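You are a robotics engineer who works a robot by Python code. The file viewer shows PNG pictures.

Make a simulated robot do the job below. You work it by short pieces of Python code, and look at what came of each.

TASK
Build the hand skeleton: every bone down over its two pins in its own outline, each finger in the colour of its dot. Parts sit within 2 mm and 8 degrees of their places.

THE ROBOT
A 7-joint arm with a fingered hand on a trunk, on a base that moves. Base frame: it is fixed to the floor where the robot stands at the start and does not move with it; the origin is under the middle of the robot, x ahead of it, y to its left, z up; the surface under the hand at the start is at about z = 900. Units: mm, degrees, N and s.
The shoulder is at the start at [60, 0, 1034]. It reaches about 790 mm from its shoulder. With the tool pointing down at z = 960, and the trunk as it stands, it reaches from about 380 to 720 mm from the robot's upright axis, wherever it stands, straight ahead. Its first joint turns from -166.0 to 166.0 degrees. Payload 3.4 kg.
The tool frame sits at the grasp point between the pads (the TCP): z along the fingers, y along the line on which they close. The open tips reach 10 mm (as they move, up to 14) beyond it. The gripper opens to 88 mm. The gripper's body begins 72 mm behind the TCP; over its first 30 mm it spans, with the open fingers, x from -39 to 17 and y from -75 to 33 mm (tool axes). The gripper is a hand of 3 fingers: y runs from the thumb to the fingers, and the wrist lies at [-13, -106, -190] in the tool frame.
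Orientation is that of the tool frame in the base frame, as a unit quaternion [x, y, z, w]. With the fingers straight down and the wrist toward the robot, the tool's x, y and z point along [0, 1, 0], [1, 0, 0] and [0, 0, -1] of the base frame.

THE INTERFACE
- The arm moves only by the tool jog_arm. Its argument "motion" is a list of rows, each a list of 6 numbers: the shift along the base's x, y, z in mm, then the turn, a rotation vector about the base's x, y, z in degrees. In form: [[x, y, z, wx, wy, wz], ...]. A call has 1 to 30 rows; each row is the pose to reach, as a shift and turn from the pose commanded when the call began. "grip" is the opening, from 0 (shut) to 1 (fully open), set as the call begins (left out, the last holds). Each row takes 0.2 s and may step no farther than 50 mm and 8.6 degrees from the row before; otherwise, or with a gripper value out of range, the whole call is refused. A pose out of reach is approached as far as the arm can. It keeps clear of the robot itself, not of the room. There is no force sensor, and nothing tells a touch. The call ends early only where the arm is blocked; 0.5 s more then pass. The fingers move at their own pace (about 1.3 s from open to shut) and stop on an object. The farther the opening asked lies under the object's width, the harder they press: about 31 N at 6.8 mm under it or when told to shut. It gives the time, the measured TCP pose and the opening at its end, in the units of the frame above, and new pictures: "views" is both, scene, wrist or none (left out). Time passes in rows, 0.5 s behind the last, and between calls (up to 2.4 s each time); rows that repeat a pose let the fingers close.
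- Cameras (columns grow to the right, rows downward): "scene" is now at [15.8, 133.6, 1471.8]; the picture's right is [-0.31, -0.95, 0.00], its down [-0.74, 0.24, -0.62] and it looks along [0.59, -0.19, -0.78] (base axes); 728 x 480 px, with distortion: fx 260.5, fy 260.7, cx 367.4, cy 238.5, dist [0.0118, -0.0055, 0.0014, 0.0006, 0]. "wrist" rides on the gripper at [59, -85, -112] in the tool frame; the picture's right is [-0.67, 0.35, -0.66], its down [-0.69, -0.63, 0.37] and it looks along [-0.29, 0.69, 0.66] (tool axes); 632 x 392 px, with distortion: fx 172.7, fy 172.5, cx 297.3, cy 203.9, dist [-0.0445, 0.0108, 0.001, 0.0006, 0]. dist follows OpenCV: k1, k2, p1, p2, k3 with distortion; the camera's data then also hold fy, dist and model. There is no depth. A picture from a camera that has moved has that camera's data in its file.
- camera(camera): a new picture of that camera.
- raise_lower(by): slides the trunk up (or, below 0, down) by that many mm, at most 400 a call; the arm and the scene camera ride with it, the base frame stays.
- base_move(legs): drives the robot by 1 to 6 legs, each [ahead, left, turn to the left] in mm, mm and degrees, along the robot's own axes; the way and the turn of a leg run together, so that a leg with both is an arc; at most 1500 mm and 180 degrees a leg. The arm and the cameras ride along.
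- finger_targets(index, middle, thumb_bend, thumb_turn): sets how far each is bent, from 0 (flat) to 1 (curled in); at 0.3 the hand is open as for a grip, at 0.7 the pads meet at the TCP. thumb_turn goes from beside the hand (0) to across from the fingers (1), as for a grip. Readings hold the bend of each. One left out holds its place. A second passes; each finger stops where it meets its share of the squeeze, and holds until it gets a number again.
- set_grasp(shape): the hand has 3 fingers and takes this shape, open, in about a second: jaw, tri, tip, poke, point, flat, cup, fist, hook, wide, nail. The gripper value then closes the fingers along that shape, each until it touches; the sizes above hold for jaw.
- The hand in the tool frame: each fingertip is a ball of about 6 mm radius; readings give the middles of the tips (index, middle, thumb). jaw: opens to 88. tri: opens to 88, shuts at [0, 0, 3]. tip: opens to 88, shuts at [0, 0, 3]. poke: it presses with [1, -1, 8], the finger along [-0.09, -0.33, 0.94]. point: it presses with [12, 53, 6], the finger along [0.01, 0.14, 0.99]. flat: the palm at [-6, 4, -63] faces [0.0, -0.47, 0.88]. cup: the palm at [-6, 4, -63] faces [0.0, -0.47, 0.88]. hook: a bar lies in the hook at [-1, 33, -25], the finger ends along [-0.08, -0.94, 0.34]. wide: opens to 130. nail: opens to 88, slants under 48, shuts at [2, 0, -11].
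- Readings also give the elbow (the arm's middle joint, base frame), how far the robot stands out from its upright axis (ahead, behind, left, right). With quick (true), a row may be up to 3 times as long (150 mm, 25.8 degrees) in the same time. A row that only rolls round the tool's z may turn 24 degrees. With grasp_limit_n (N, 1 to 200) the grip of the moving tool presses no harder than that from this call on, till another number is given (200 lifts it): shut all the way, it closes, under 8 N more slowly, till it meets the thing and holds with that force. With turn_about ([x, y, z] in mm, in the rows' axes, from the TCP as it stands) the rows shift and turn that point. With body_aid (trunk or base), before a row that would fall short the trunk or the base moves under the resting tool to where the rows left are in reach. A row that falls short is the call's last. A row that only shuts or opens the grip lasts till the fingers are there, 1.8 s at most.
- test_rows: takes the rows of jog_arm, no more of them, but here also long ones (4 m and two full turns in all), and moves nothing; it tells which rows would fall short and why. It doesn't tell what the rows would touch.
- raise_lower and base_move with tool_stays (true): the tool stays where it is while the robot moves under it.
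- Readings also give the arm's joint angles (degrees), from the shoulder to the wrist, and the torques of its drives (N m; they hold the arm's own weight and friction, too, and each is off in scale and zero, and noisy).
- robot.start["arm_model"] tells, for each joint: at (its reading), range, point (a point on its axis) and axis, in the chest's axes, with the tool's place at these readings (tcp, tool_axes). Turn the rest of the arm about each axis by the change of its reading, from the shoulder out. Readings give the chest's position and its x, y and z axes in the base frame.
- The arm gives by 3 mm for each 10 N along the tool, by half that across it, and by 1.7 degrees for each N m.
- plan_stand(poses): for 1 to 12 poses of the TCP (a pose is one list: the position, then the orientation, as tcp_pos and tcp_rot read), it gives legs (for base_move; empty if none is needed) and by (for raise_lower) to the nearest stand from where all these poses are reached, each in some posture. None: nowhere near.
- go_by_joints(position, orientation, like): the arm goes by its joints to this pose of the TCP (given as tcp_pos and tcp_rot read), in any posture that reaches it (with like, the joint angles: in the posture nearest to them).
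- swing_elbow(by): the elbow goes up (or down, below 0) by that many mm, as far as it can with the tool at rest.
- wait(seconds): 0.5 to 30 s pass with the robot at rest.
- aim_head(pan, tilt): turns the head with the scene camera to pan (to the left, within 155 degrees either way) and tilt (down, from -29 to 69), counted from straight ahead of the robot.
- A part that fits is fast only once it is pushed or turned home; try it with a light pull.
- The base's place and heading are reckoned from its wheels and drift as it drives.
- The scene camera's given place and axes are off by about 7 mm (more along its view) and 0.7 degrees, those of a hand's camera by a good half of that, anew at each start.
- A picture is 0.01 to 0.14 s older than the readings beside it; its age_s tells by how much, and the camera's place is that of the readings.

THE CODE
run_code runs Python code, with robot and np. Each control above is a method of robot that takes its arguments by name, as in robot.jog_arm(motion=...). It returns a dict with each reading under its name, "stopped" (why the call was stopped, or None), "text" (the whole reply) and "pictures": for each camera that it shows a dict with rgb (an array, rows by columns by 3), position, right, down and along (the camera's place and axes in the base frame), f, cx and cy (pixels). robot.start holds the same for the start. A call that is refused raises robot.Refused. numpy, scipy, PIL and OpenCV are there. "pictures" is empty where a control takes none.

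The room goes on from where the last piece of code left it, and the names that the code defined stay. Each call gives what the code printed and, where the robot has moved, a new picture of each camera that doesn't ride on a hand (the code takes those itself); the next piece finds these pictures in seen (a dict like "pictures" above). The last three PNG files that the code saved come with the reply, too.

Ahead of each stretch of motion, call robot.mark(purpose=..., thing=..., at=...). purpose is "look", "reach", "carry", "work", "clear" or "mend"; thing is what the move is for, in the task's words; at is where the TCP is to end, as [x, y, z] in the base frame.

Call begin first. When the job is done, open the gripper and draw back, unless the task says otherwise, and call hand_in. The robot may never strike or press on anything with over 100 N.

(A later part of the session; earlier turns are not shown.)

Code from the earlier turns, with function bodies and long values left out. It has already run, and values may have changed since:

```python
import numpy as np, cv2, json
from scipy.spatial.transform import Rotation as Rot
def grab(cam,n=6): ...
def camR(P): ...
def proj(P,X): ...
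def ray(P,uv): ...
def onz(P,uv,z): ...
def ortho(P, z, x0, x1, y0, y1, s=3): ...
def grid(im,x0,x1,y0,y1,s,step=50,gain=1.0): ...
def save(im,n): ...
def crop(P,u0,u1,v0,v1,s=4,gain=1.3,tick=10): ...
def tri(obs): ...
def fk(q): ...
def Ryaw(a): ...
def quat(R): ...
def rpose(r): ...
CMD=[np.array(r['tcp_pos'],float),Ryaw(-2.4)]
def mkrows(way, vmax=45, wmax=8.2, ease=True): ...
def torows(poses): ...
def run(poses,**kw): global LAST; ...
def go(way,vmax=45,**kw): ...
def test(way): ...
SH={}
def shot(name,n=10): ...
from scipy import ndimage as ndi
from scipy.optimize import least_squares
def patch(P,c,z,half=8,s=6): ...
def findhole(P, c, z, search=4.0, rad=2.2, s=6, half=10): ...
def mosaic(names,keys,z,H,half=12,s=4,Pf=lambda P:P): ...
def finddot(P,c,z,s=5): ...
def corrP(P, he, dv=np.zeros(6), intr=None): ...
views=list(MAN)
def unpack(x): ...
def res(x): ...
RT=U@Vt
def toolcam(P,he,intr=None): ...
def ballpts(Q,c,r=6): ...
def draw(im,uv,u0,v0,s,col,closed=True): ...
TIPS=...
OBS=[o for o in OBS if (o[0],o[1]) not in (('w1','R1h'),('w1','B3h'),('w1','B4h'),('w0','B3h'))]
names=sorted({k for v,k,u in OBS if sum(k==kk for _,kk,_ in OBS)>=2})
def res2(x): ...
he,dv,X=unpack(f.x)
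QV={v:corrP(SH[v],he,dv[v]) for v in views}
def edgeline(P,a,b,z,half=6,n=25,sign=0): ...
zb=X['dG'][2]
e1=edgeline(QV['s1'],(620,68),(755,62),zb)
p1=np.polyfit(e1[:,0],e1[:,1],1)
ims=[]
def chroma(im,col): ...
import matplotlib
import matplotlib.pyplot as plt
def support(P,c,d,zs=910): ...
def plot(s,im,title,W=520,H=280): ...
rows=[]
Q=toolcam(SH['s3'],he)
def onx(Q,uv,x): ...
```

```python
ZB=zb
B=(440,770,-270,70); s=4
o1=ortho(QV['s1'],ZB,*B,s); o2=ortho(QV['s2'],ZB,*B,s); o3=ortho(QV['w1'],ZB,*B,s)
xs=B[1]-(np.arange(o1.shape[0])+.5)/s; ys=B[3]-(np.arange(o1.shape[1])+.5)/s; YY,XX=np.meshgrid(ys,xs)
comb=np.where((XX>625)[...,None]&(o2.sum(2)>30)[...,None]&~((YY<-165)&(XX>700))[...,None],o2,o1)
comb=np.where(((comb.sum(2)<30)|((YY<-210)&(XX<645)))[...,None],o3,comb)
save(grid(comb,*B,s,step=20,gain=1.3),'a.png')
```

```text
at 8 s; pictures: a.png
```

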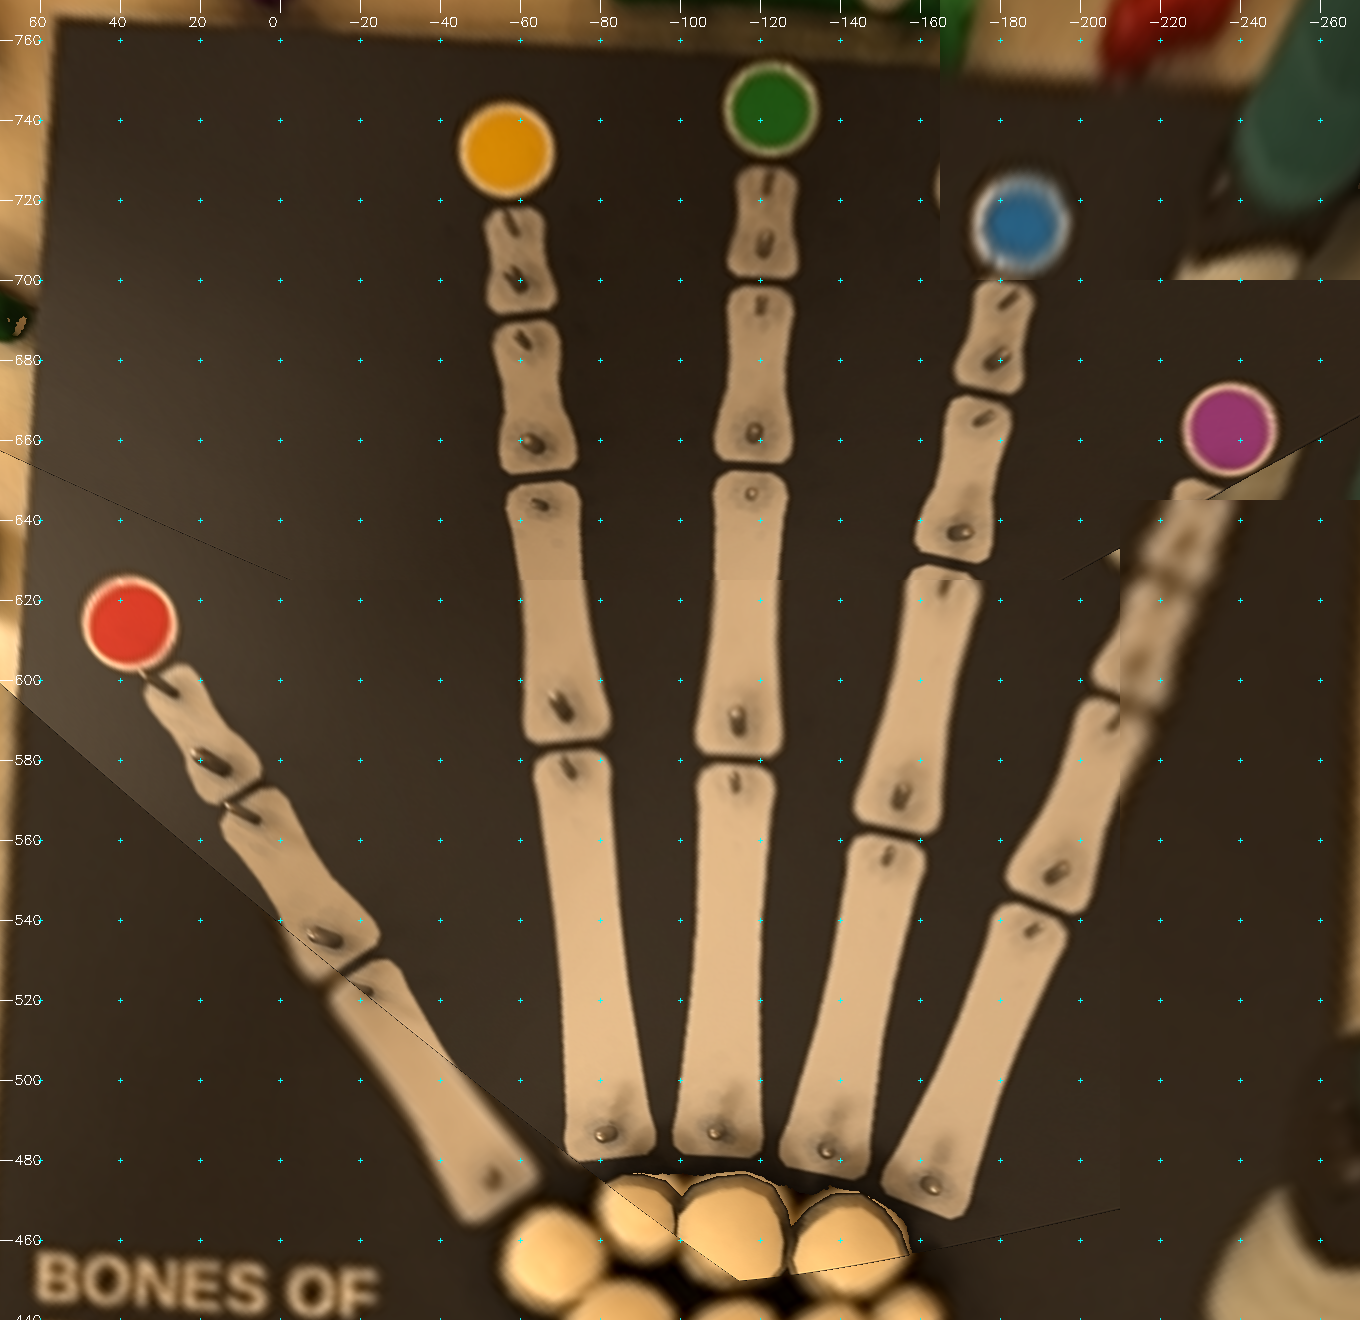

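```python
from scipy.interpolate import BSpline
E0={'R1':((470,-56.3),(526.3,-18)),'R2':((528.5,-16.8),(570,8.5)),'R3':((571.8,10),(601.5,28.8)),
'Y1':((480.5,-82.8),(582.3,-72.8)),'Y2':((584.5,-72.5),(649.5,-65.5)),'Y3':((652,-65),(689.8,-61.3)),'Y4':((692,-60.8),(718.3,-58.3)),
'G1':((480.8,-109.5),(578.8,-114.3)),'G2':((581,-114.5),(652,-117.8)),'G3':((654.5,-118.3),(698.3,-120.3)),'G4':((700.5,-120.5),(728.5,-122)),
'B1':((476.3,-135.8),(560.5,-152.8)),'B2':((562.5,-153.8),(628.3,-167)),'B3':((630.3,-168),(670.5,-175.5)),'B4':((672.5,-176.8),(699.8,-181.8)),
'P1':((468,-160.8),(543,-189.8)),'P2':((544.3,-191.3),(594.3,-210.3)),'P3':((596.3,-211.3),(623.8,-222)),'P4':((625.8,-222.8),(649,-231.8))}
KEYS=list(E0); NB=7
KN=np.r_[[0]*3,np.linspace(0,1,NB-2),[1]*3]
def basis(s): return BSpline.design_matrix(np.clip(s,0,1-1e-9),KN,3).toarray()
MAP={}
for k,(a,b) in E0.items():
    a=np.array(a);b=np.array(b); wb={'1':11,'2':11,'3':9.7,'4':8.7}[k[1]]
    MAP[k]=np.r_[(a+b)/2,np.degrees(np.arctan2(*(b-a)[::-1])),np.linalg.norm(b-a),wb*np.array([1,.97,.8,.72,.75,.85,.85])]
DOT={k:X[k][:2].copy() for k in ('dR','dY','dG','dB','dP')}; DOTR=12.0
def hw(m,t): return basis((t+m[3]/2-3)/(m[3]-7))@m[4:]
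def samples(MAP,DOT,skip=()):
    S=[]  # key, kind, x,y, nx,ny
    for k,m in MAP.items():
        if k in skip: continue
        d=np.array([np.cos(np.radians(m[2])),np.sin(np.radians(m[2]))]); n=np.array([-d[1],d[0]]); L=m[3]
        t=np.arange(-L/2+3.5,L/2-4.4,1.5); h=hw(m,t); dh=(hw(m,t+.3)-hw(m,t-.3))/.6
        for sg in(1,-1):
            for ti,hi,di in zip(t,h,dh):
                nn=n*sg-d*di; S.append((k,0,*(m[:2]+d*ti+n*sg*hi),*(nn/np.linalg.norm(nn))))
        for u in np.arange(-6,6.1,1):
            if abs(u)<m[4]-4: S.append((k,1,*(m[:2]-d*L/2+n*u),*(-d)))
            if abs(u)<m[-1]-4.5: S.append((k,2,*(m[:2]+d*L/2+n*u),*d))
    for k,c in DOT.items():
        for a in np.linspace(0,2*np.pi,40,endpoint=False):
            nn=np.array([np.cos(a),np.sin(a)]); S.append((k,3,*(c+DOTR*nn),*nn))
    return np.array([s[0] for s in S]),np.array([s[1] for s in S]),np.array([s[2:] for s in S])
def sampleim(P,uv):
    if 'coef' not in P: P['coef']=[ndi.spline_filter(P['rgb'][...,i],3) for i in range(3)]
    return np.stack([ndi.map_coordinates(c,[uv[...,1],uv[...,0]],order=3,prefilter=False) for c in P['coef']],-1)
def measure(Q,SM,zb,search=1.5,mask=None):
    ks,kind,A=SM; p=np.c_[A[:,:2],np.full(len(A),zb)]; n=np.c_[A[:,2:],np.zeros(len(A))]; tg=np.c_[-A[:,3],A[:,2],np.zeros(len(A))]
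    u0=proj(Q,p); ut=proj(Q,p+tg*.1)-u0; un=proj(Q,p+n*.1)-u0
    ut/=np.linalg.norm(ut,axis=1,keepdims=True)+1e-12; ni=np.c_[-ut[:,1],ut[:,0]]; sc=(un*ni).sum(1)*10; ni*=np.sign(sc)[:,None]; sc=np.abs(sc)
    H,W=Q['rgb'].shape[:2]; ok=(u0[:,0]>5)&(u0[:,0]<W-6)&(u0[:,1]>5)&(u0[:,1]<H-6)&(sc>0.3)
    if mask is not None: ok[ok]&=~mask[np.round(u0[ok,1]).astype(int),np.round(u0[ok,0]).astype(int)]
    out=[]; s=np.arange(-10,10.01,0.1)
    idx=np.where(ok)[0]
    if len(idx)==0: return None
    prof=sampleim(Q,u0[idx,None,:]+s[None,:,None]*ni[idx,None,:]); g=prof.mean(2); dg=np.gradient(ndi.gaussian_filter1d(g,4,axis=1),axis=1)
    for j,i in enumerate(idx):
        w=min(max(search*sc[i],0.8),6); m=np.abs(s)<=w; a=np.argmin(np.where(m,dg[j],1e9))
        if not(m[a-1] and m[a+1]): continue
        y0,y1,y2=dg[j,a-1:a+2]; off=s[a]+0.05*(y0-y2)/(y0-2*y1+y2+1e-12)
        o=15 if kind[i]==0 else 10; ins=prof[j,a-o]; outs=prof[j,a+(22 if kind[i] in(0,3) else 10)]
        if kind[i] in(1,2) and sc[i]<0.75: continue
        if kind[i]==3 and sc[i]<0.6: continue
        if ins.mean()<(1.8 if kind[i] in(0,3) else 1.4)*outs.mean() or ins.mean()<45: continue
        if kind[i]!=3 and not(0.68<ins[1]/ins[0]<0.92 and 0.4<ins[2]/ins[0]<0.75): continue
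        if kind[i] in(0,3) and not(0.55<outs[1]/max(outs[0],1)<0.98 and outs[2]<outs[0] and outs[2]>0.25*outs[0]): continue
        out.append((i,*(u0[i]+ni[i]*off),sc[i]))
    if not out: return None
    out=np.array(out); i=out[:,0].astype(int)
    return dict(k=ks[i],kind=kind[i],uv=out[:,1:3],sc=out[:,3])
def nrm(Q,uv):
    K=np.array([[Q['f'],0,Q['cx']],[0,Q['fy'],Q['cy']],[0,0,1]]); k1,k2,p1,p2,k3=Q['dist']
    xd=(uv[:,0]-Q['cx'])/Q['f']; yd=(uv[:,1]-Q['cy'])/Q['fy']; x,y=xd.copy(),yd.copy()
    for it in range(12):
        r2=x*x+y*y; f=1+k1*r2+k2*r2*r2
        x=(xd-2*p1*x*y-p2*(r2+2*x*x))/f; y=(yd-p1*(r2+2*y*y)-2*p2*x*y)/f
    return np.c_[x,y,np.ones(len(x))]
def prep(M,Q,MAP,zb):
    # freeze the spline basis and the side of each edge point
    w=onz(Q,M['uv'],zb)[:,:2]; n=len(w); M['ki']=np.array([KEYS.index(k) if k in MAP else 19+list(DOT).index(k) for k in M['k']])
    M['B']=np.zeros((n,NB)); M['dB']=np.zeros((n,NB)); M['sg']=np.ones(n); M['t0']=np.zeros(n)
    for k in set(M['k'][M['kind']==0]):
        j=(M['k']==k)&(M['kind']==0); m=MAP[k]; d=np.array([np.cos(np.radians(m[2])),np.sin(np.radians(m[2]))]); t=(w[j]-m[:2])@d
        f=lambda t:basis((t+m[3]/2-3)/(m[3]-7))
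        M['B'][j]=f(t); M['dB'][j]=(f(t+.2)-f(t-.2))/.4; M['t0'][j]=t; M['sg'][j]=np.sign((w[j]-m[:2])@[-d[1],d[0]])
    M['n']=nrm(Q,M['uv']); return M
def edgeres(M,Q,MA,zb,bias,dotr,renorm=False):
    d=(nrm(Q,M['uv']) if renorm else M['n'])@camR(Q); w=(Q['position']+d*((zb-Q['position'][2])/d[:,2])[:,None])[:,:2]
    m=MA[M['ki']]; a=np.radians(m[:,2]); dx=w-m[:,:2]; t=dx[:,0]*np.cos(a)+dx[:,1]*np.sin(a); u=-dx[:,0]*np.sin(a)+dx[:,1]*np.cos(a)
    h=((M['B']+M['dB']*(t-M['t0'])[:,None])*m[:,4:]).sum(1); kd=M['kind']
    e=np.where(kd==0,u*M['sg']-h,np.where(kd==1,-t-m[:,3]/2,np.where(kd==2,t-m[:,3]/2,np.hypot(t,u)-dotr)))
    return e*M['sc']-np.array([bias[0],bias[1],bias[1],bias[2]])[kd]
def maparr(MAP,DOT): return np.array([MAP[k] for k in KEYS]+[np.r_[c,np.zeros(2+NB)] for c in DOT.values()])
HAND=np.zeros((392,632),np.uint8); cv2.fillPoly(HAND,[np.array([(265,262),(283,212),(318,186),(360,170),(632,200),(632,392),(440,392),(380,290),(315,303),(270,288)])],1); HAND=HAND>0
HANDO=np.zeros((392,632),np.uint8); cv2.fillPoly(HANDO,[np.array([(243,300),(296,250),(295,195),(360,170),(632,200),(632,392),(440,392),(380,290),(260,328)])],1); HANDO=HANDO>0
EV=['s1','s2','w1','w0']
for it,sr in enumerate((3,1.5,1.0)):
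    SM=samples(MAP,DOT); ME={v:prep(measure(QV[v],SM,ZB,sr,HANDO if v[0]=='w' else HAND),QV[v],MAP,ZB) for v in EV}
    MA0=maparr(MAP,DOT)
    def rr(x):
        MA=MA0.copy(); MA[:19]=x[:19*11].reshape(19,11)
        return np.concatenate([edgeres(ME[v],QV[v],MA,ZB,(0,0,0),DOTR)/.15 for v in EV]+[(MA[:19]-MA0[:19]).ravel()/2,np.diff(MA[:19,4:],2).ravel()/3])
    f=least_squares(rr,MA0[:19].ravel(),loss='soft_l1',max_nfev=15)
    MAP={k:m for k,m in zip(KEYS,f.x.reshape(19,11))}
    print(it,{v:(len(ME[v]['sc']),np.median(np.abs(edgeres(ME[v],QV[v],maparr(MAP,DOT),ZB,(0,0,0),DOTR))).round(3)) for v in EV})
for k in KEYS: print(k,MAP[k].round(2))
```

```text
0 {'s1': (1291, np.float64(0.099)), 's2': (624, np.float64(0.1)), 'w1': (1182, np.float64(0.093)), 'w0': (1163, np.float64(0.093))}
1 {'s1': (1293, np.float64(0.09)), 's2': (622, np.float64(0.087)), 'w1': (1177, np.float64(0.086)), 'w0': (1161, np.float64(0.089))}
2 {'s1': (1292, np.float64(0.09)), 's2': (625, np.float64(0.085)), 'w1': (1176, np.float64(0.085)), 'w0': (1159, np.float64(0.089))}
R1 [498.43 -37.24  33.01  67.94  11.29  11.07   9.42   7.96   8.36   9.42
   9.73]
R2 [549.77  -4.09  32.69  48.5   10.71  11.41   9.29   7.5    8.1    9.23
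   9.1 ]
R3 [586.91  19.96  32.88  35.09   8.43   9.04   8.14   5.86   6.7    7.51
   7.11]
Y1 [531.35 -77.77   5.98 102.36  11.83  10.24   9.55   7.88   8.69   8.8
   9.91]
Y2 [617.03 -68.69   5.88  64.85  11.04  10.46   9.19   7.68   7.97   8.73
   9.7 ]
Y3 [670.8  -63.13   6.    37.59   9.42  10.02   9.     6.51   7.58   8.58
   8.29]
Y4 [705.01 -59.58   5.83  25.97   8.59   8.84   8.01   6.7    6.86   7.4
   7.35]
G1 [ 529.91 -111.74   -2.98   97.98   11.5    10.55    9.62    8.      8.46
    9.03    9.95]
G2 [ 616.62 -116.12   -3.04   71.02   11.08   10.6     9.1     7.68    8.08
    8.86    9.39]
G3 [ 676.45 -119.29   -3.1    43.85    9.48   10.22    8.62    6.7     7.48
    8.25    8.48]
G4 [ 714.49 -121.31   -3.14   27.71    8.62    8.89    8.13    6.66    7.01
    7.59    7.49]
B1 [ 518.57 -143.84  -11.95   85.68   11.6    10.69    9.41    8.01    8.59
    9.01   10.07]
B2 [ 595.36 -160.06  -11.85   66.22   11.02   10.71    9.25    7.67    8.19
    8.97    9.54]
B3 [ 650.36 -171.64  -11.92   40.41    9.49   10.04    8.87    6.7     7.56
    8.3     8.24]
B4 [ 686.06 -179.23  -11.83   27.38    8.51    8.93    7.87    6.76    7.1
    7.35    7.78]
P1 [ 505.27 -174.46  -21.82   79.72   11.41   10.84    9.42    8.03    8.63
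    9.04   10.01]
P2 [ 569.4  -200.28  -21.79   53.49   10.76   11.24    9.3     7.55    8.11
    9.42    9.13]
P3 [ 610.39 -216.62  -22.04   29.51    9.93    9.86    8.97    7.92    8.13
    8.38    7.98]
P4 [ 637.34 -227.6   -23.17   24.6     8.2     8.7     8.35    7.36    7.31
    7.3     8.01]
at 8 s; pictures: none, as the robot has not moved
```

```python
import time
from scipy.sparse import lil_matrix
CAL=dict(he=he.copy(),intr=np.zeros(6),zb=ZB,dotr=DOTR,dv={v:dv[v].copy() for v in views},bias={v:np.zeros(3) for v in views},X={k:X[k].copy() for k in names if k[0]!='d'})
OBS=[o for o in OBS if o[1][0]!='d']
PRI={'w0':((3,3,.6),(.1,.1,.3))}
def camof(v): return corrP(SH[v],CAL['he'],CAL['dv'].get(v,np.zeros(6)),CAL['intr'])
def dirv(a): return np.array([np.cos(np.radians(a)),np.sin(np.radians(a))])
def fullBA(views,ME,OBS,iters=6,verbose=True):
    global MAP,DOT
    names=sorted({k for v,k,u in OBS if v in views and sum(k==kk and vv in views for vv,kk,_ in OBS)>=2})
    for v in views: CAL['dv'].setdefault(v,np.zeros(6)); CAL['bias'].setdefault(v,np.zeros(3))
    for v,k,u in OBS:
        if k not in CAL['X']: CAL['X'][k]=onz(camof(v),u,914.5)[0]
    MA0=maparr(MAP,DOT)
    x=np.r_[CAL['he'],CAL['intr'],CAL['zb'],CAL['dotr'],MA0[:19].ravel(),MA0[19:,:2].ravel(),np.concatenate([CAL['X'][k] for k in names]),np.concatenate([np.r_[CAL['dv'][v],CAL['bias'][v]] for v in views])]
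    oM=14;oD=oM+209;oX=oD+10;oV=oX+3*len(names)
    def MAof(x):
        MA=MA0.copy(); MA[:19]=x[oM:oD].reshape(19,11); MA[19:,:2]=x[oD:oX].reshape(5,2); return MA
    def rview(x,i,renorm):
        v=views[i]; p=x[oV+9*i:oV+9*i+9]; Q=corrP(SH[v],x[:6],p[:6],x[6:12]); r=[]
        if v in ME: r.append(edgeres(ME[v],Q,MAof(x),x[12],p[6:],x[13],renorm)/.25)
        ob=[(names.index(k),u) for vv,k,u in OBS if vv==v and k in names]
        if ob: r.append(((proj(Q,x[oX:oV].reshape(-1,3)[[j for j,u in ob]])-np.array([u for j,u in ob]))/.15).ravel())
        pr=PRI.get(v,(.55,.08)); r+=[p[:3]/pr[0],p[3:6]/pr[1],p[6:]/.15]
        return np.concatenate(r)
    def rglob(x):
        MA=MAof(x); r=[x[:3]/4,x[3:6]/.5,x[6:12]/[.3,.3,.7,.7,.3,.1],np.diff(MA[:19,4:],2).ravel()/3]; gaps=[]
        for a,b in zip(KEYS[:-1],KEYS[1:]):
            if a[0]!=b[0]: continue
            A=MA[KEYS.index(a)];Bm=MA[KEYS.index(b)]; d=dirv(A[2]); e=Bm[:2]-A[:2]
            r.append([(A[2]-Bm[2])/.02,(e[1]*d[0]-e[0]*d[1])/.02]); gaps.append(e@d-A[3]/2-Bm[3]/2)
        r.append((np.array(gaps)-np.mean(gaps))/.05)
        for c in '1234': 
            sh=np.array([MA[i,4:] for i,k in enumerate(KEYS) if k[1]==c and k[0]!='R']); r.append((sh-sh.mean(0)).ravel()/.4)
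        Q=toolcam(SH['s3'],x[:6],x[6:12]); r.append(np.concatenate([(proj(Q,np.array(c))-u)/s/TIPW for c,u,s in TIPS]))
        return np.concatenate(r)
    for it in range(iters):
        for i,v in enumerate(views):
            if v in ME: ME[v]['n']=nrm(corrP(SH[v],x[:6],intr=x[6:12]),ME[v]['uv'])
        Hs=np.zeros((len(x),len(x))); g=np.zeros(len(x)); cost=0
        for i in list(range(len(views)))+[-1]:
            fn=(lambda y,c=0:rglob(y)) if i<0 else (lambda y,c=0:rview(y,i,6<=c<12))
            r0=fn(x)
            if i<0: cols=list(range(oX))
            else:
                cols=list(range(14))+list(range(oV+9*i,oV+9*i+9))
                if views[i] in ME:
                    for ki in set(ME[views[i]]['ki']): cols+=list(range(oM+11*ki,oM+11*ki+11)) if ki<19 else [oD+2*(ki-19),oD+2*(ki-19)+1]
                for vv,k,u in OBS:
                    if vv==views[i] and k in names: cols+=[oX+3*names.index(k)+q for q in range(3)]
            J=np.zeros((len(r0),len(cols)))
            for j,c in enumerate(cols):
                y=x.copy(); y[c]+=1e-4; J[:,j]=(fn(y,c)-r0)/1e-4
            w=1/(1+(r0/1.5)**2) if i>=0 else np.ones(len(r0))
            if i>=0: w[-9:]=1
            Hs[np.ix_(cols,cols)]+=J.T@(J*w[:,None]); g[cols]+=J.T@(w*r0); cost+=(w*r0*r0).sum()
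        x=x-np.linalg.solve(Hs+1e-3*np.eye(len(x)),g)
    sd=np.sqrt(np.diag(np.linalg.inv(Hs+1e-3*np.eye(len(x)))))
    MA=MAof(x); MAP={k:MA[i].copy() for i,k in enumerate(KEYS)}; DOT={k:MA[19+i,:2].copy() for i,k in enumerate(DOT)}
    CAL.update(he=x[:6],intr=x[6:12],zb=x[12],dotr=x[13])
    for j,k in enumerate(names): CAL['X'][k]=x[oX+3*j:oX+3*j+3]
    for i,v in enumerate(views):
        CAL['dv'][v]=x[oV+9*i:oV+9*i+6]; CAL['bias'][v]=x[oV+9*i+6:oV+9*i+9]
        if verbose: print(v,CAL['dv'][v].round(2),CAL['bias'][v].round(2),(len(ME[v]['sc']),np.median(np.abs(edgeres(ME[v],camof(v),MA,x[12],CAL['bias'][v],x[13],True))).round(3)) if v in ME else '')
    print('cost',round(cost),'he',x[:6].round(2),'sd',sd[:6].round(2),'tool',(RT.T@x[:3]).round(2)); print('intr',x[6:12].round(2),sd[6:12].round(2),'zb',x[12].round(2),sd[12].round(2),'dotr',x[13].round(2))
TIPW=1.5
t=time.time(); fullBA(views,ME,OBS); print(time.time()-t)
for k in KEYS: print(k,MAP[k].round(2).tolist())
print({k:v.round(1).tolist() for k,v in CAL['X'].items()})
def bonepatch(Q,c,ang,z,l=12,w=12,s=10):
    d=dirv(ang); n=np.array([-d[1],d[0]]); t=l-(np.arange(int(2*l*s))+.5)/s; u=w-(np.arange(int(2*w*s))+.5)/s; U,T=np.meshgrid(u,t)
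    Xw=np.concatenate([np.array(c)[:2]+T[...,None]*d+U[...,None]*n,np.full(T.shape+(1,),z)],-1)
    uv=proj(Q,Xw).astype(np.float32); return cv2.remap(Q['rgb'].astype(np.float32),uv[...,0],uv[...,1],cv2.INTER_CUBIC)
```

```text
s1 [ 0.65  0.74  0.06 -0.01 -0.06 -0.02] [0.09 0.25 0.29] (1292, np.float64(0.06))
s2 [-0.22 -0.39  0.56  0.01  0.    0.09] [0.05 0.25 0.31] (625, np.float64(0.067))
s3 [ 0.05 -0.06 -0.17  0.    0.01 -0.05] [0. 0. 0.] 
w1 [-0.53 -0.34 -0.1   0.    0.05 -0.03] [0.13 0.   0.  ] (1176, np.float64(0.033))
w0 [ 1.46  1.73 -0.42 -0.04  0.03  0.12] [0.13 0.   0.  ] (1159, np.float64(0.041))
cost 522 he [ 1.11 -6.83  3.8   0.05  0.13  0.4 ] sd [0.55 0.6  1.73 0.11 0.14 0.11] tool [ 2.84  7.32 -0.71]
intr [-0.01  0.13  0.15 -0.06 -0.06  0.02] [0.23 0.2  0.46 0.35 0.08 0.02] zb 920.05 1.53 dotr 11.47
6.231299161911011
R1 [507.19, -29.9, 32.87, 42.83, 9.9, 9.42, 8.31, 8.1, 8.77, 8.63, 7.9]
R2 [547.86, -3.62, 32.88, 47.88, 10.45, 11.21, 9.14, 7.39, 7.98, 9.11, 8.89]
R3 [584.92, 20.35, 32.87, 34.38, 8.3, 8.94, 7.99, 5.77, 6.57, 7.44, 6.97]
Y1 [529.52, -76.87, 5.89, 101.6, 11.7, 10.18, 9.4, 7.77, 8.52, 8.72, 9.74]
Y2 [615.06, -68.04, 5.89, 64.34, 10.83, 10.43, 9.08, 7.6, 7.86, 8.66, 9.59]
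Y3 [668.62, -62.52, 5.89, 37.22, 9.29, 9.96, 8.85, 6.43, 7.42, 8.45, 8.18]
Y4 [702.81, -59.0, 5.89, 25.49, 8.47, 8.71, 7.88, 6.6, 6.76, 7.26, 7.25]
G1 [528.0, -110.69, -3.08, 97.21, 11.47, 10.42, 9.51, 7.88, 8.3, 8.9, 9.71]
G2 [614.64, -115.35, -3.08, 70.35, 10.89, 10.53, 9.0, 7.59, 8.0, 8.72, 9.3]
G3 [674.3, -118.55, -3.08, 43.25, 9.39, 10.09, 8.55, 6.58, 7.35, 8.16, 8.29]
G4 [712.4, -120.6, -3.08, 27.09, 8.49, 8.76, 7.96, 6.58, 6.88, 7.43, 7.35]
B1 [516.72, -142.67, -12.06, 85.09, 11.67, 10.48, 9.36, 7.85, 8.45, 8.85, 9.85]
B2 [593.48, -159.07, -12.06, 65.85, 10.8, 10.57, 9.05, 7.5, 7.97, 8.83, 9.48]
B3 [648.28, -170.79, -12.06, 40.09, 9.4, 9.96, 8.76, 6.63, 7.42, 8.19, 8.16]
B4 [684.0, -178.42, -12.06, 26.92, 8.42, 8.75, 7.78, 6.67, 6.93, 7.3, 7.42]
P1 [503.43, -173.17, -22.02, 79.19, 11.42, 10.66, 9.34, 7.88, 8.47, 8.89, 9.81]
P2 [567.91, -199.26, -22.02, 53.9, 10.69, 10.92, 9.09, 7.33, 8.04, 9.11, 9.17]
P3 [608.79, -215.8, -22.03, 28.25, 9.4, 9.7, 8.62, 7.22, 7.73, 8.09, 7.95]
P4 [635.67, -226.67, -22.03, 23.71, 8.35, 8.41, 7.82, 6.84, 6.85, 7.09, 7.4]
{'B1b': [701.3, 137.9, 914.4], 'B1h': [656.7, 197.5, 917.2], 'B2b': [589.8, 177.3, 918.0], 'B2h': [565.2, 224.9, 917.8], 'B3b': [573.4, 127.3, 917.2], 'B4b': [532.6, 136.1, 917.2], 'G1h': [788.9, -84.0, 916.3], 'G4b': [700.7, 97.6, 916.3], 'G4h': [693.6, 84.3, 916.3], 'P1b': [770.5, 236.8, 918.1], 'P2b': [518.0, 244.4, 916.0], 'P3b': [787.4, 12.5, 917.1], 'P3h': [798.4, 26.9, 916.7], 'R1h': [761.1, 98.2, 917.4], 'R2b': [694.1, 286.9, 916.7], 'Y1b': [442.4, 200.8, 916.9], 'Y1h': [475.7, 117.3, 917.7], 'Y2b': [580.2, 271.5, 917.2], 'Y2h': [631.6, 281.7, 917.0], 'Y3b': [542.6, 298.4, 916.7], 'Y4b': [647.8, 100.4, 916.6], 'Y4h': [634.5, 97.9, 916.7], 'G1b': [786.7, -170.6, 914.5], 'P4b': [793.3, 288.2, 914.5], 'P4h': [800.9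, 279.3, 914.5], 'P1h': [809.2, 180.3, 914.5], 'R2h': [716.3, 256.1, 914.5], 'B3h': [603.9, 127.4, 914.5], 'B4h': [531.5, 120.3, 914.5], 'Y3h': [520.9, 308.5, 914.5], 'P2h': [482.0, 260.0, 914.5]}
at 8 s; pictures: none, as the robot has not moved
```

```python
import inspect
m2=MAP['R2']; gap=np.mean([ (MAP[b][:2]-MAP[a][:2])@dirv(MAP[a][2])-MAP[a][3]/2-MAP[b][3]/2 for a,b in zip(KEYS[:-1],KEYS[1:]) if a[0]==b[0]]); print('gap',gap)
L=68.2; MAP['R1']=np.r_[m2[:2]-dirv(m2[2])*(m2[3]/2+gap+L/2),m2[2],L,11.2,10.95,9.3,7.85,8.25,9.3,9.6]
ZB=CAL['zb']
sel=[('s1','Y1'),('s1','G1'),('s1','B1'),('s1','P1'),('s1','G2'),('s1','B2'),('s1','Y2'),('s2','G3'),('s2','Y3'),('s2','B3'),('s2','G4'),('s2','Y4')]
def tile(v,k,sg):
    m=MAP[k]; c=m[:2]+sg*dirv(m[2])*(m[3]/2-6); Q=camof(v); s=6
    im=np.clip(bonepatch(Q,c,m[2],ZB,10,10,s*2)*1.4,0,255).astype(np.uint8).copy()
    d=dirv(m[2]); n=np.array([-d[1],d[0]]); e=(c-Q['position'][:2])/(Q['position'][2]-ZB)
    for t in range(-8,9,2): cv2.line(im,(0,int((10-t)*12)),(8 if t else 20,int((10-t)*12)),(0,255,255),1)
    cv2.line(im,(120,0),(120,30),(0,255,255),1);cv2.line(im,(120,210),(120,240),(0,255,255),1)
    cv2.putText(im,'%s %s %.2f %.2f'%(k,'h' if sg>0 else 'b',e@d,e@n),(22,12),0,0.45,(255,255,255),1); return im
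T=[tile(v,k,-1) for v,k in sel]+[tile(v,k,1) for v,k in [('s1','Y1'),('s1','G1'),('s1','B1'),('s1','P1'),('s2','G2'),('s2','B2'),('s2','Y2'),('s2','G3'),('s2','Y3'),('s2','B3'),('s2','G4'),('s1','R2')]]
save(np.vstack([np.hstack(T[i:i+6]) for i in range(0,24,6)]),'a.png')
```

```text
gap 3.018457522538056
at 8 s; pictures: a.png
```

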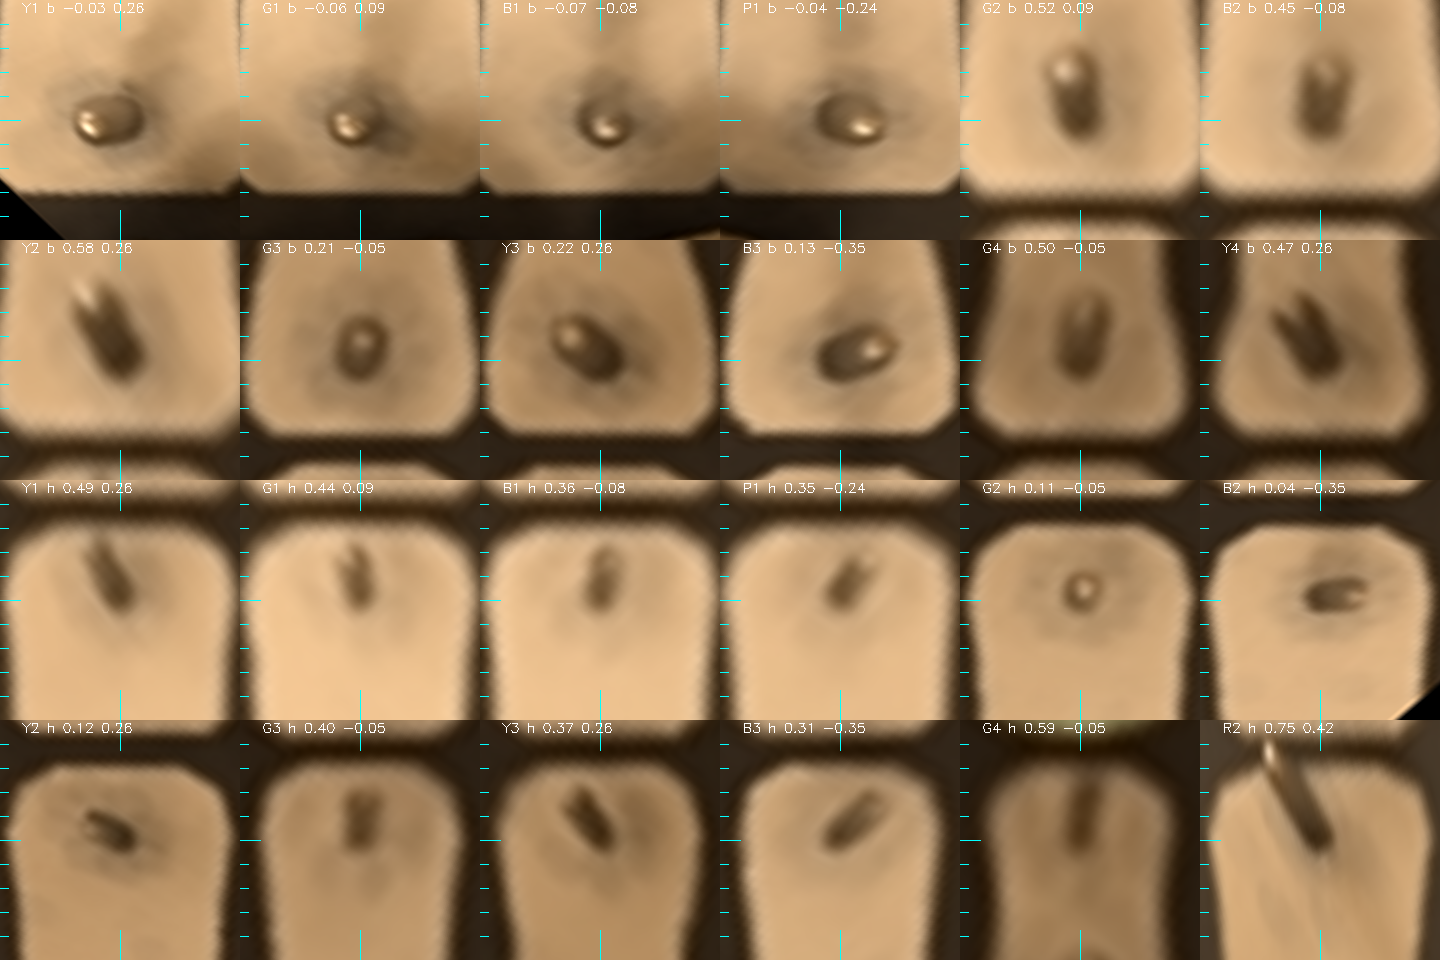

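```python
def mount():
    Q=toolcam(SH['s3'],CAL['he'],CAL['intr']); return Q['position'],camR(Q)
def toolof(Q):
    c,Rm=mount(); R=camR(Q).T@Rm; return Q['position']-R@c,R
def camfromtool(P,p,R):
    c,Rm=mount(); Q=corrP(P,np.zeros(6),intr=CAL['intr']); Q['position']=p+R@c; Q['right'],Q['down'],Q['along']=Rm@R.T; return Q
def rv(R): return np.degrees(Rot.from_matrix(R).as_rotvec())
for v in('s1','s2','s3'):
    p,R=toolof(camof(v)); pc,Rc=SH[v]['cmd']; pr,Rr=rpose(SH[v]['read']); pn,Rn=toolof(corrP(SH[v],CAL['he']))
    print(v,'true-cmd',(p-pc).round(2),rv(R@Rc.T).round(2),'read-true',(pr-p).round(2),rv(Rr@R.T).round(2),'cam-true',(pn-p).round(2))
ZH=ZB-2.9
bb=np.mean([onz(camof(v),u,ZH)[0] for v,k,u in OBS if k=='B1b'],0); bh=CAL['X']['B1h']
print([onz(camof(v),u,ZH)[0].round(1) for v,k,u in OBS if k=='B1b'],np.linalg.norm((bb-bh)[:2]),MAP['B1'][3]-12)
for k in KEYS:
    m=MAP[k]; t=np.arange(-m[3]/2+6,m[3]/2-6,.25); h=hw(m,t); 
    t2=np.arange(-m[3]/2+9.5,m[3]/2-10.5,.25); e=hw(m,t2+6.5)-hw(m,t2-6.5)
    print(k,'waist t',t[h.argmin()].round(1),'h',h.min().round(1),'level two-finger centre',t2[np.abs(e).argmin()].round(1) if len(t2) else None)
```

```text
s1 true-cmd [0.45 0.75 1.93] [ 0.   -0.12  0.08] read-true [ 0.55  0.05 -0.33] [0.07 0.04 0.05] cam-true [-0.74 -0.7  -0.14]
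s2 true-cmd [0.91 0.79 0.2 ] [-0.1   0.2  -0.06] read-true [ 1.09 -0.49  1.  ] [-0.08 -0.05 -0.14] cam-true [ 0.16  0.22 -0.55]
s3 true-cmd [ 3.02 -0.04 -0.73] [-0.23 -0.14 -0.14] read-true [-1.02  0.34  0.13] [ 0.03 -0.01  0.01] cam-true [-0.03  0.15  0.18]
[array([699. , 136.6, 917.2]), array([698. , 135.8, 917.2])] 74.1786830140388 73.09115647629487
R1 waist t 4.1 h 8.1 level two-finger centre 4.4
R2 waist t 2.3 h 7.7 level two-finger centre 2.6
R3 waist t 1.3 h 6.2 level two-finger centre 2.3
Y1 waist t 4.4 h 8.1 level two-finger centre 4.9
Y2 waist t 5.1 h 7.8 level two-finger centre 5.3
Y3 waist t 1.1 h 6.9 level two-finger centre 1.9
Y4 waist t 1.5 h 6.7 level two-finger centre 2.0
G1 waist t 7.1 h 8.1 level two-finger centre 7.4
G2 waist t 4.3 h 7.8 level two-finger centre 4.6
G3 waist t 1.6 h 7.0 level two-finger centre 2.4
G4 waist t 1.5 h 6.8 level two-finger centre 3.0
B1 waist t 4.5 h 8.2 level two-finger centre 4.7
B2 waist t 3.8 h 7.8 level two-finger centre 4.1
B3 waist t 1.7 h 7.0 level two-finger centre 2.5
B4 waist t 1.3 h 6.8 level two-finger centre 2.8
P1 waist t 3.9 h 8.2 level two-finger centre 4.4
P2 waist t 2.3 h 7.7 level two-finger centre 2.5
P3 waist t 0.9 h 7.5 level two-finger centre 3.4
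P4 waist t 2.1 h 6.9 level two-finger centre 1.1
at 8 s; pictures: none, as the robot has not moved
```

```python
OFF=np.array([2.5,0.1,-0.5])
robot.mark(purpose='reach',thing='blue metacarpal bone',at=[674,172,914])
r=go([(np.array([674.3,171.9,917.5])-OFF,Ryaw(34.6))],vmax=20)
print(r['fingertips'],r['joint torques'])
P=shot('b1a')
save(crop(P,170,370,150,330,6,1.3),'a.png')
Q=corrP(P,CAL['he'],intr=CAL['intr'])
B=(600,760,80,260); save(grid(ortho(Q,ZH,*B,s=6),*B,6,step=20,gain=1.2),'b.png')
```

```text
t 9.6 cmd [671.8 171.8 918. ] err [ 2.2 -1.1 -0.2] [-0.31 -0.1  -0.04] open 30.1 stopped None
[[5.1, 20.0, 2.9], [-8.0, 19.8, 3.0], [0.0, -20.8, 1.6]] [0.18, -9.9, -0.68, -4.88, 0.38, -0.13, -0.02]
at 10 s; pictures: scene, a.png, b.png
```

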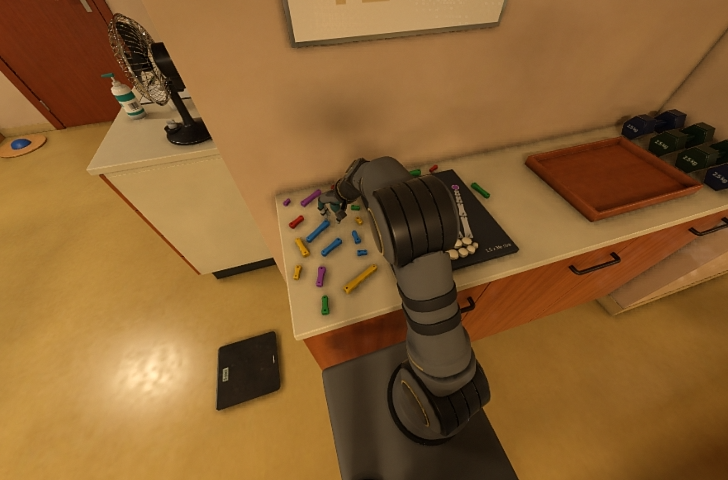

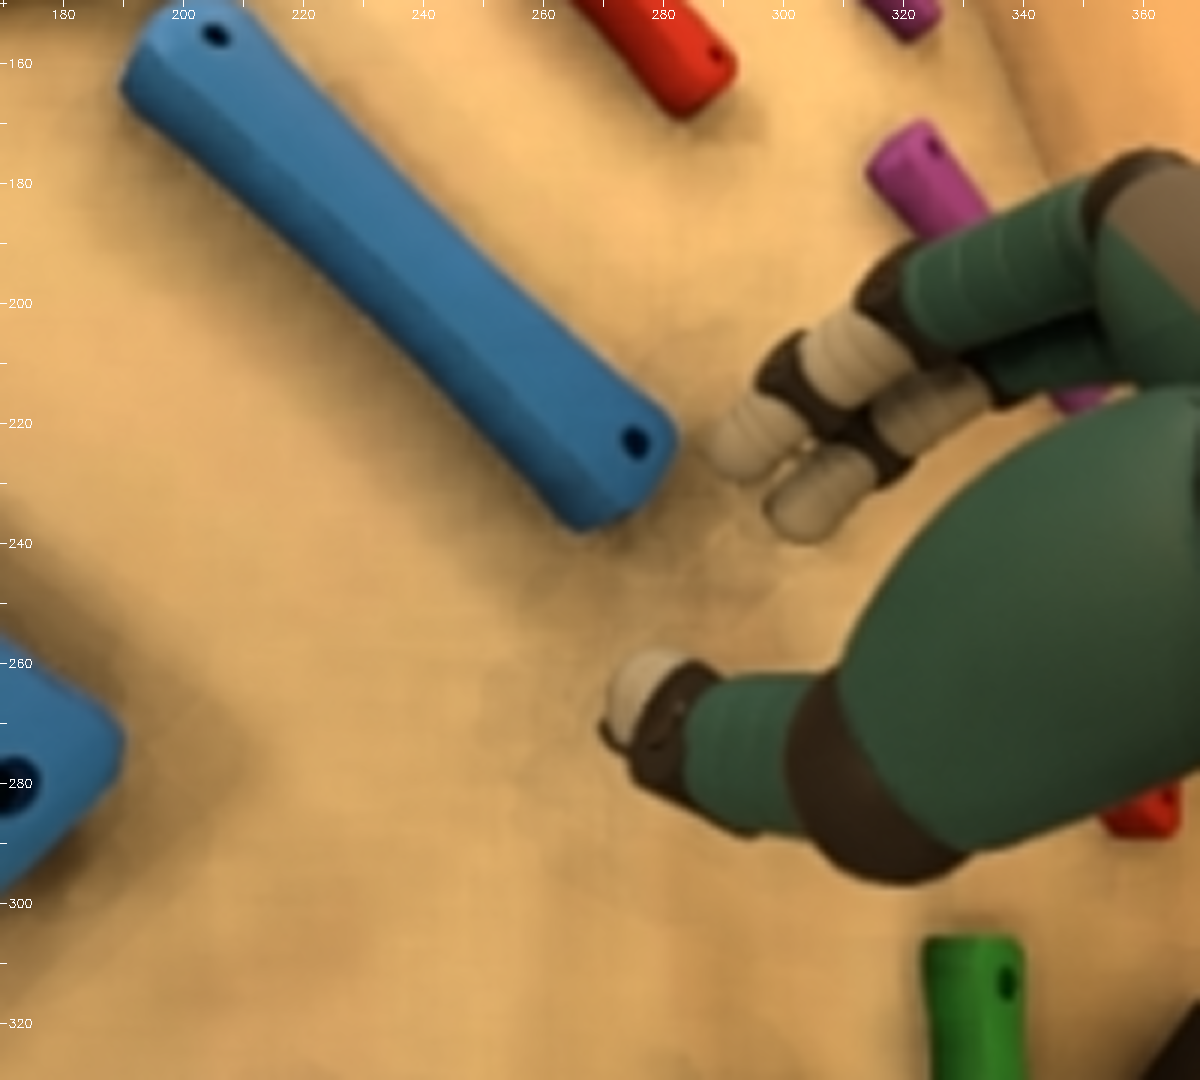

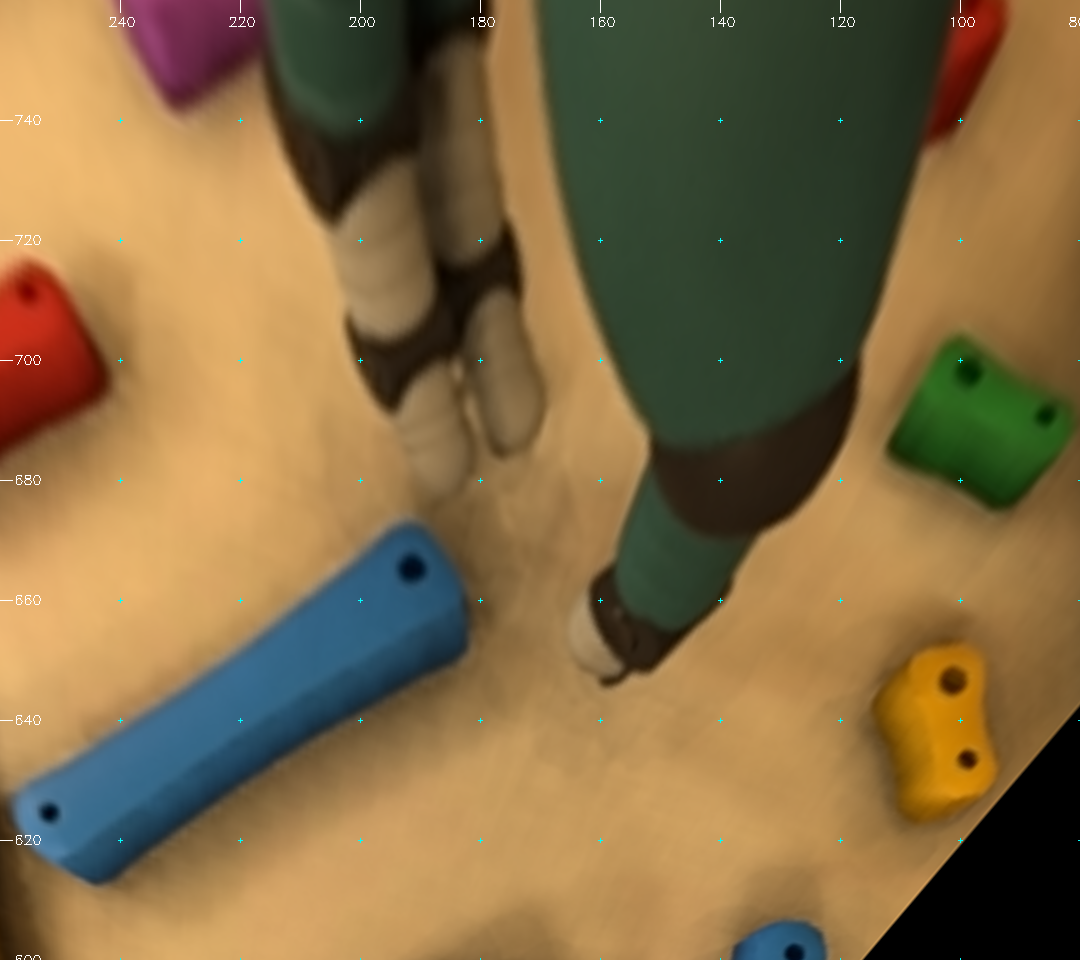

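```python
def inview(Q,Xw,mask=HAND,m=6):
    u=proj(Q,np.asarray(Xw,float))
    return (m<u[0]<631-m) and (m<u[1]<391-m) and not mask[int(round(u[1])),int(round(u[0]))]
def pxscale(Q,Xw):
    Xw=np.asarray(Xw,float); u=proj(Q,Xw); J=np.c_[proj(Q,Xw+[1,0,0])-u,proj(Q,Xw+[0,1,0])-u]; return np.linalg.svd(J)[1][1]
def detect(v,keys,Q=None,search=3,mask=HAND,add=True,minsc=0.3):
    Q=Q or camof(v); out={}
    for k in keys:
        c=CAL['X'][k]; z=c[2]
        if not inview(Q,c,mask) or pxscale(Q,c)<minsc: continue
        c1,q=findhole(Q,c[:2],z,search=search)
        if c1 is None or q<0.3: print('weak',k,round(q,2)); continue
        out[k]=c1
        if add: OBS.append((v,k,proj(Q,np.r_[c1,z])))
    return out
for k in CAL['X']:
    if abs(CAL['X'][k][2]-914.5)<.2: 
        v,u=[(v,u) for v,kk,u in OBS if kk==k][0]; CAL['X'][k]=onz(camof(v),u,ZH)[0]
CAL['X']['B1b2']=np.array([665.3,191.5,ZH]); CAL['X']['B1h2']=np.array([624.6,252,ZH])
d=detect('b1a',[k for k in CAL['X'] if k not in('B1b','B1h')])
print({k:(c-CAL['X'][k][:2]).round(1).tolist() for k,c in d.items()})
views.append('b1a'); fullBA(views,ME,OBS,iters=3)
Q=camof('b1a'); p,R=toolof(Q); print('true-cmd',(p-CMD[0]).round(2),rv(R@CMD[1].T).round(2))
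S2=grab('scene',4); B=(380,850,-340,330)
save(grid(ortho(S2,915,*B,s=2),*B,2,gain=1.3),'a.png')
save(crop(SH['b1a'],0,632,0,392,2,1.2,20),'b.png')
```

```text
{'B2b': [-0.6, -0.2], 'B2h': [-0.4, -0.8], 'G4b': [-1.7, 0.2], 'G4h': [-1.7, 0.5], 'P1b': [-1.9, -0.6], 'P3b': [-2.3, 1.3], 'P3h': [-2.3, 0.9], 'R2b': [-1.2, -0.7], 'Y2b': [-0.5, -1.0], 'Y2h': [-0.9, -1.0], 'Y4b': [-1.1, 0.4], 'Y4h': [-0.9, 0.5], 'R2h': [-1.6, -0.6], 'B3h': [-0.7, 0.2], 'B1b2': [-0.1, -0.2], 'B1h2': [-0.1, -0.3]}
s1 [ 0.7   0.72 -0.07 -0.   -0.06 -0.02] [0.09 0.25 0.29] (1292, np.float64(0.06))
s2 [-0.28 -0.43  0.41  0.01  0.    0.1 ] [0.05 0.25 0.31] (625, np.float64(0.067))
s3 [-0.17 -0.17 -0.48  0.01  0.01 -0.06] [0. 0. 0.] 
w1 [-0.57 -0.38 -0.11  0.01  0.04 -0.02] [0.13 0.   0.  ] (1176, np.float64(0.034))
w0 [ 1.49  1.61 -0.42 -0.04  0.02  0.12] [0.13 0.   0.  ] (1159, np.float64(0.041))
b1a [ 0.28  0.21  0.6  -0.02  0.01 -0.01] [0. 0. 0.] 
cost 527 he [ 1.18 -6.74  4.52  0.01  0.12  0.44] sd [0.55 0.58 1.67 0.1  0.13 0.1 ] tool [ 2.53  7.8  -0.24]
intr [-0.01  0.13  0.25 -0.2  -0.06  0.01] [0.22 0.19 0.45 0.33 0.07 0.02] zb 919.29 1.47 dotr 11.47
true-cmd [ 2.68 -0.53 -0.5 ] [-0.19 -0.11  0.07]
at 10 s; pictures: a.png, b.png
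```

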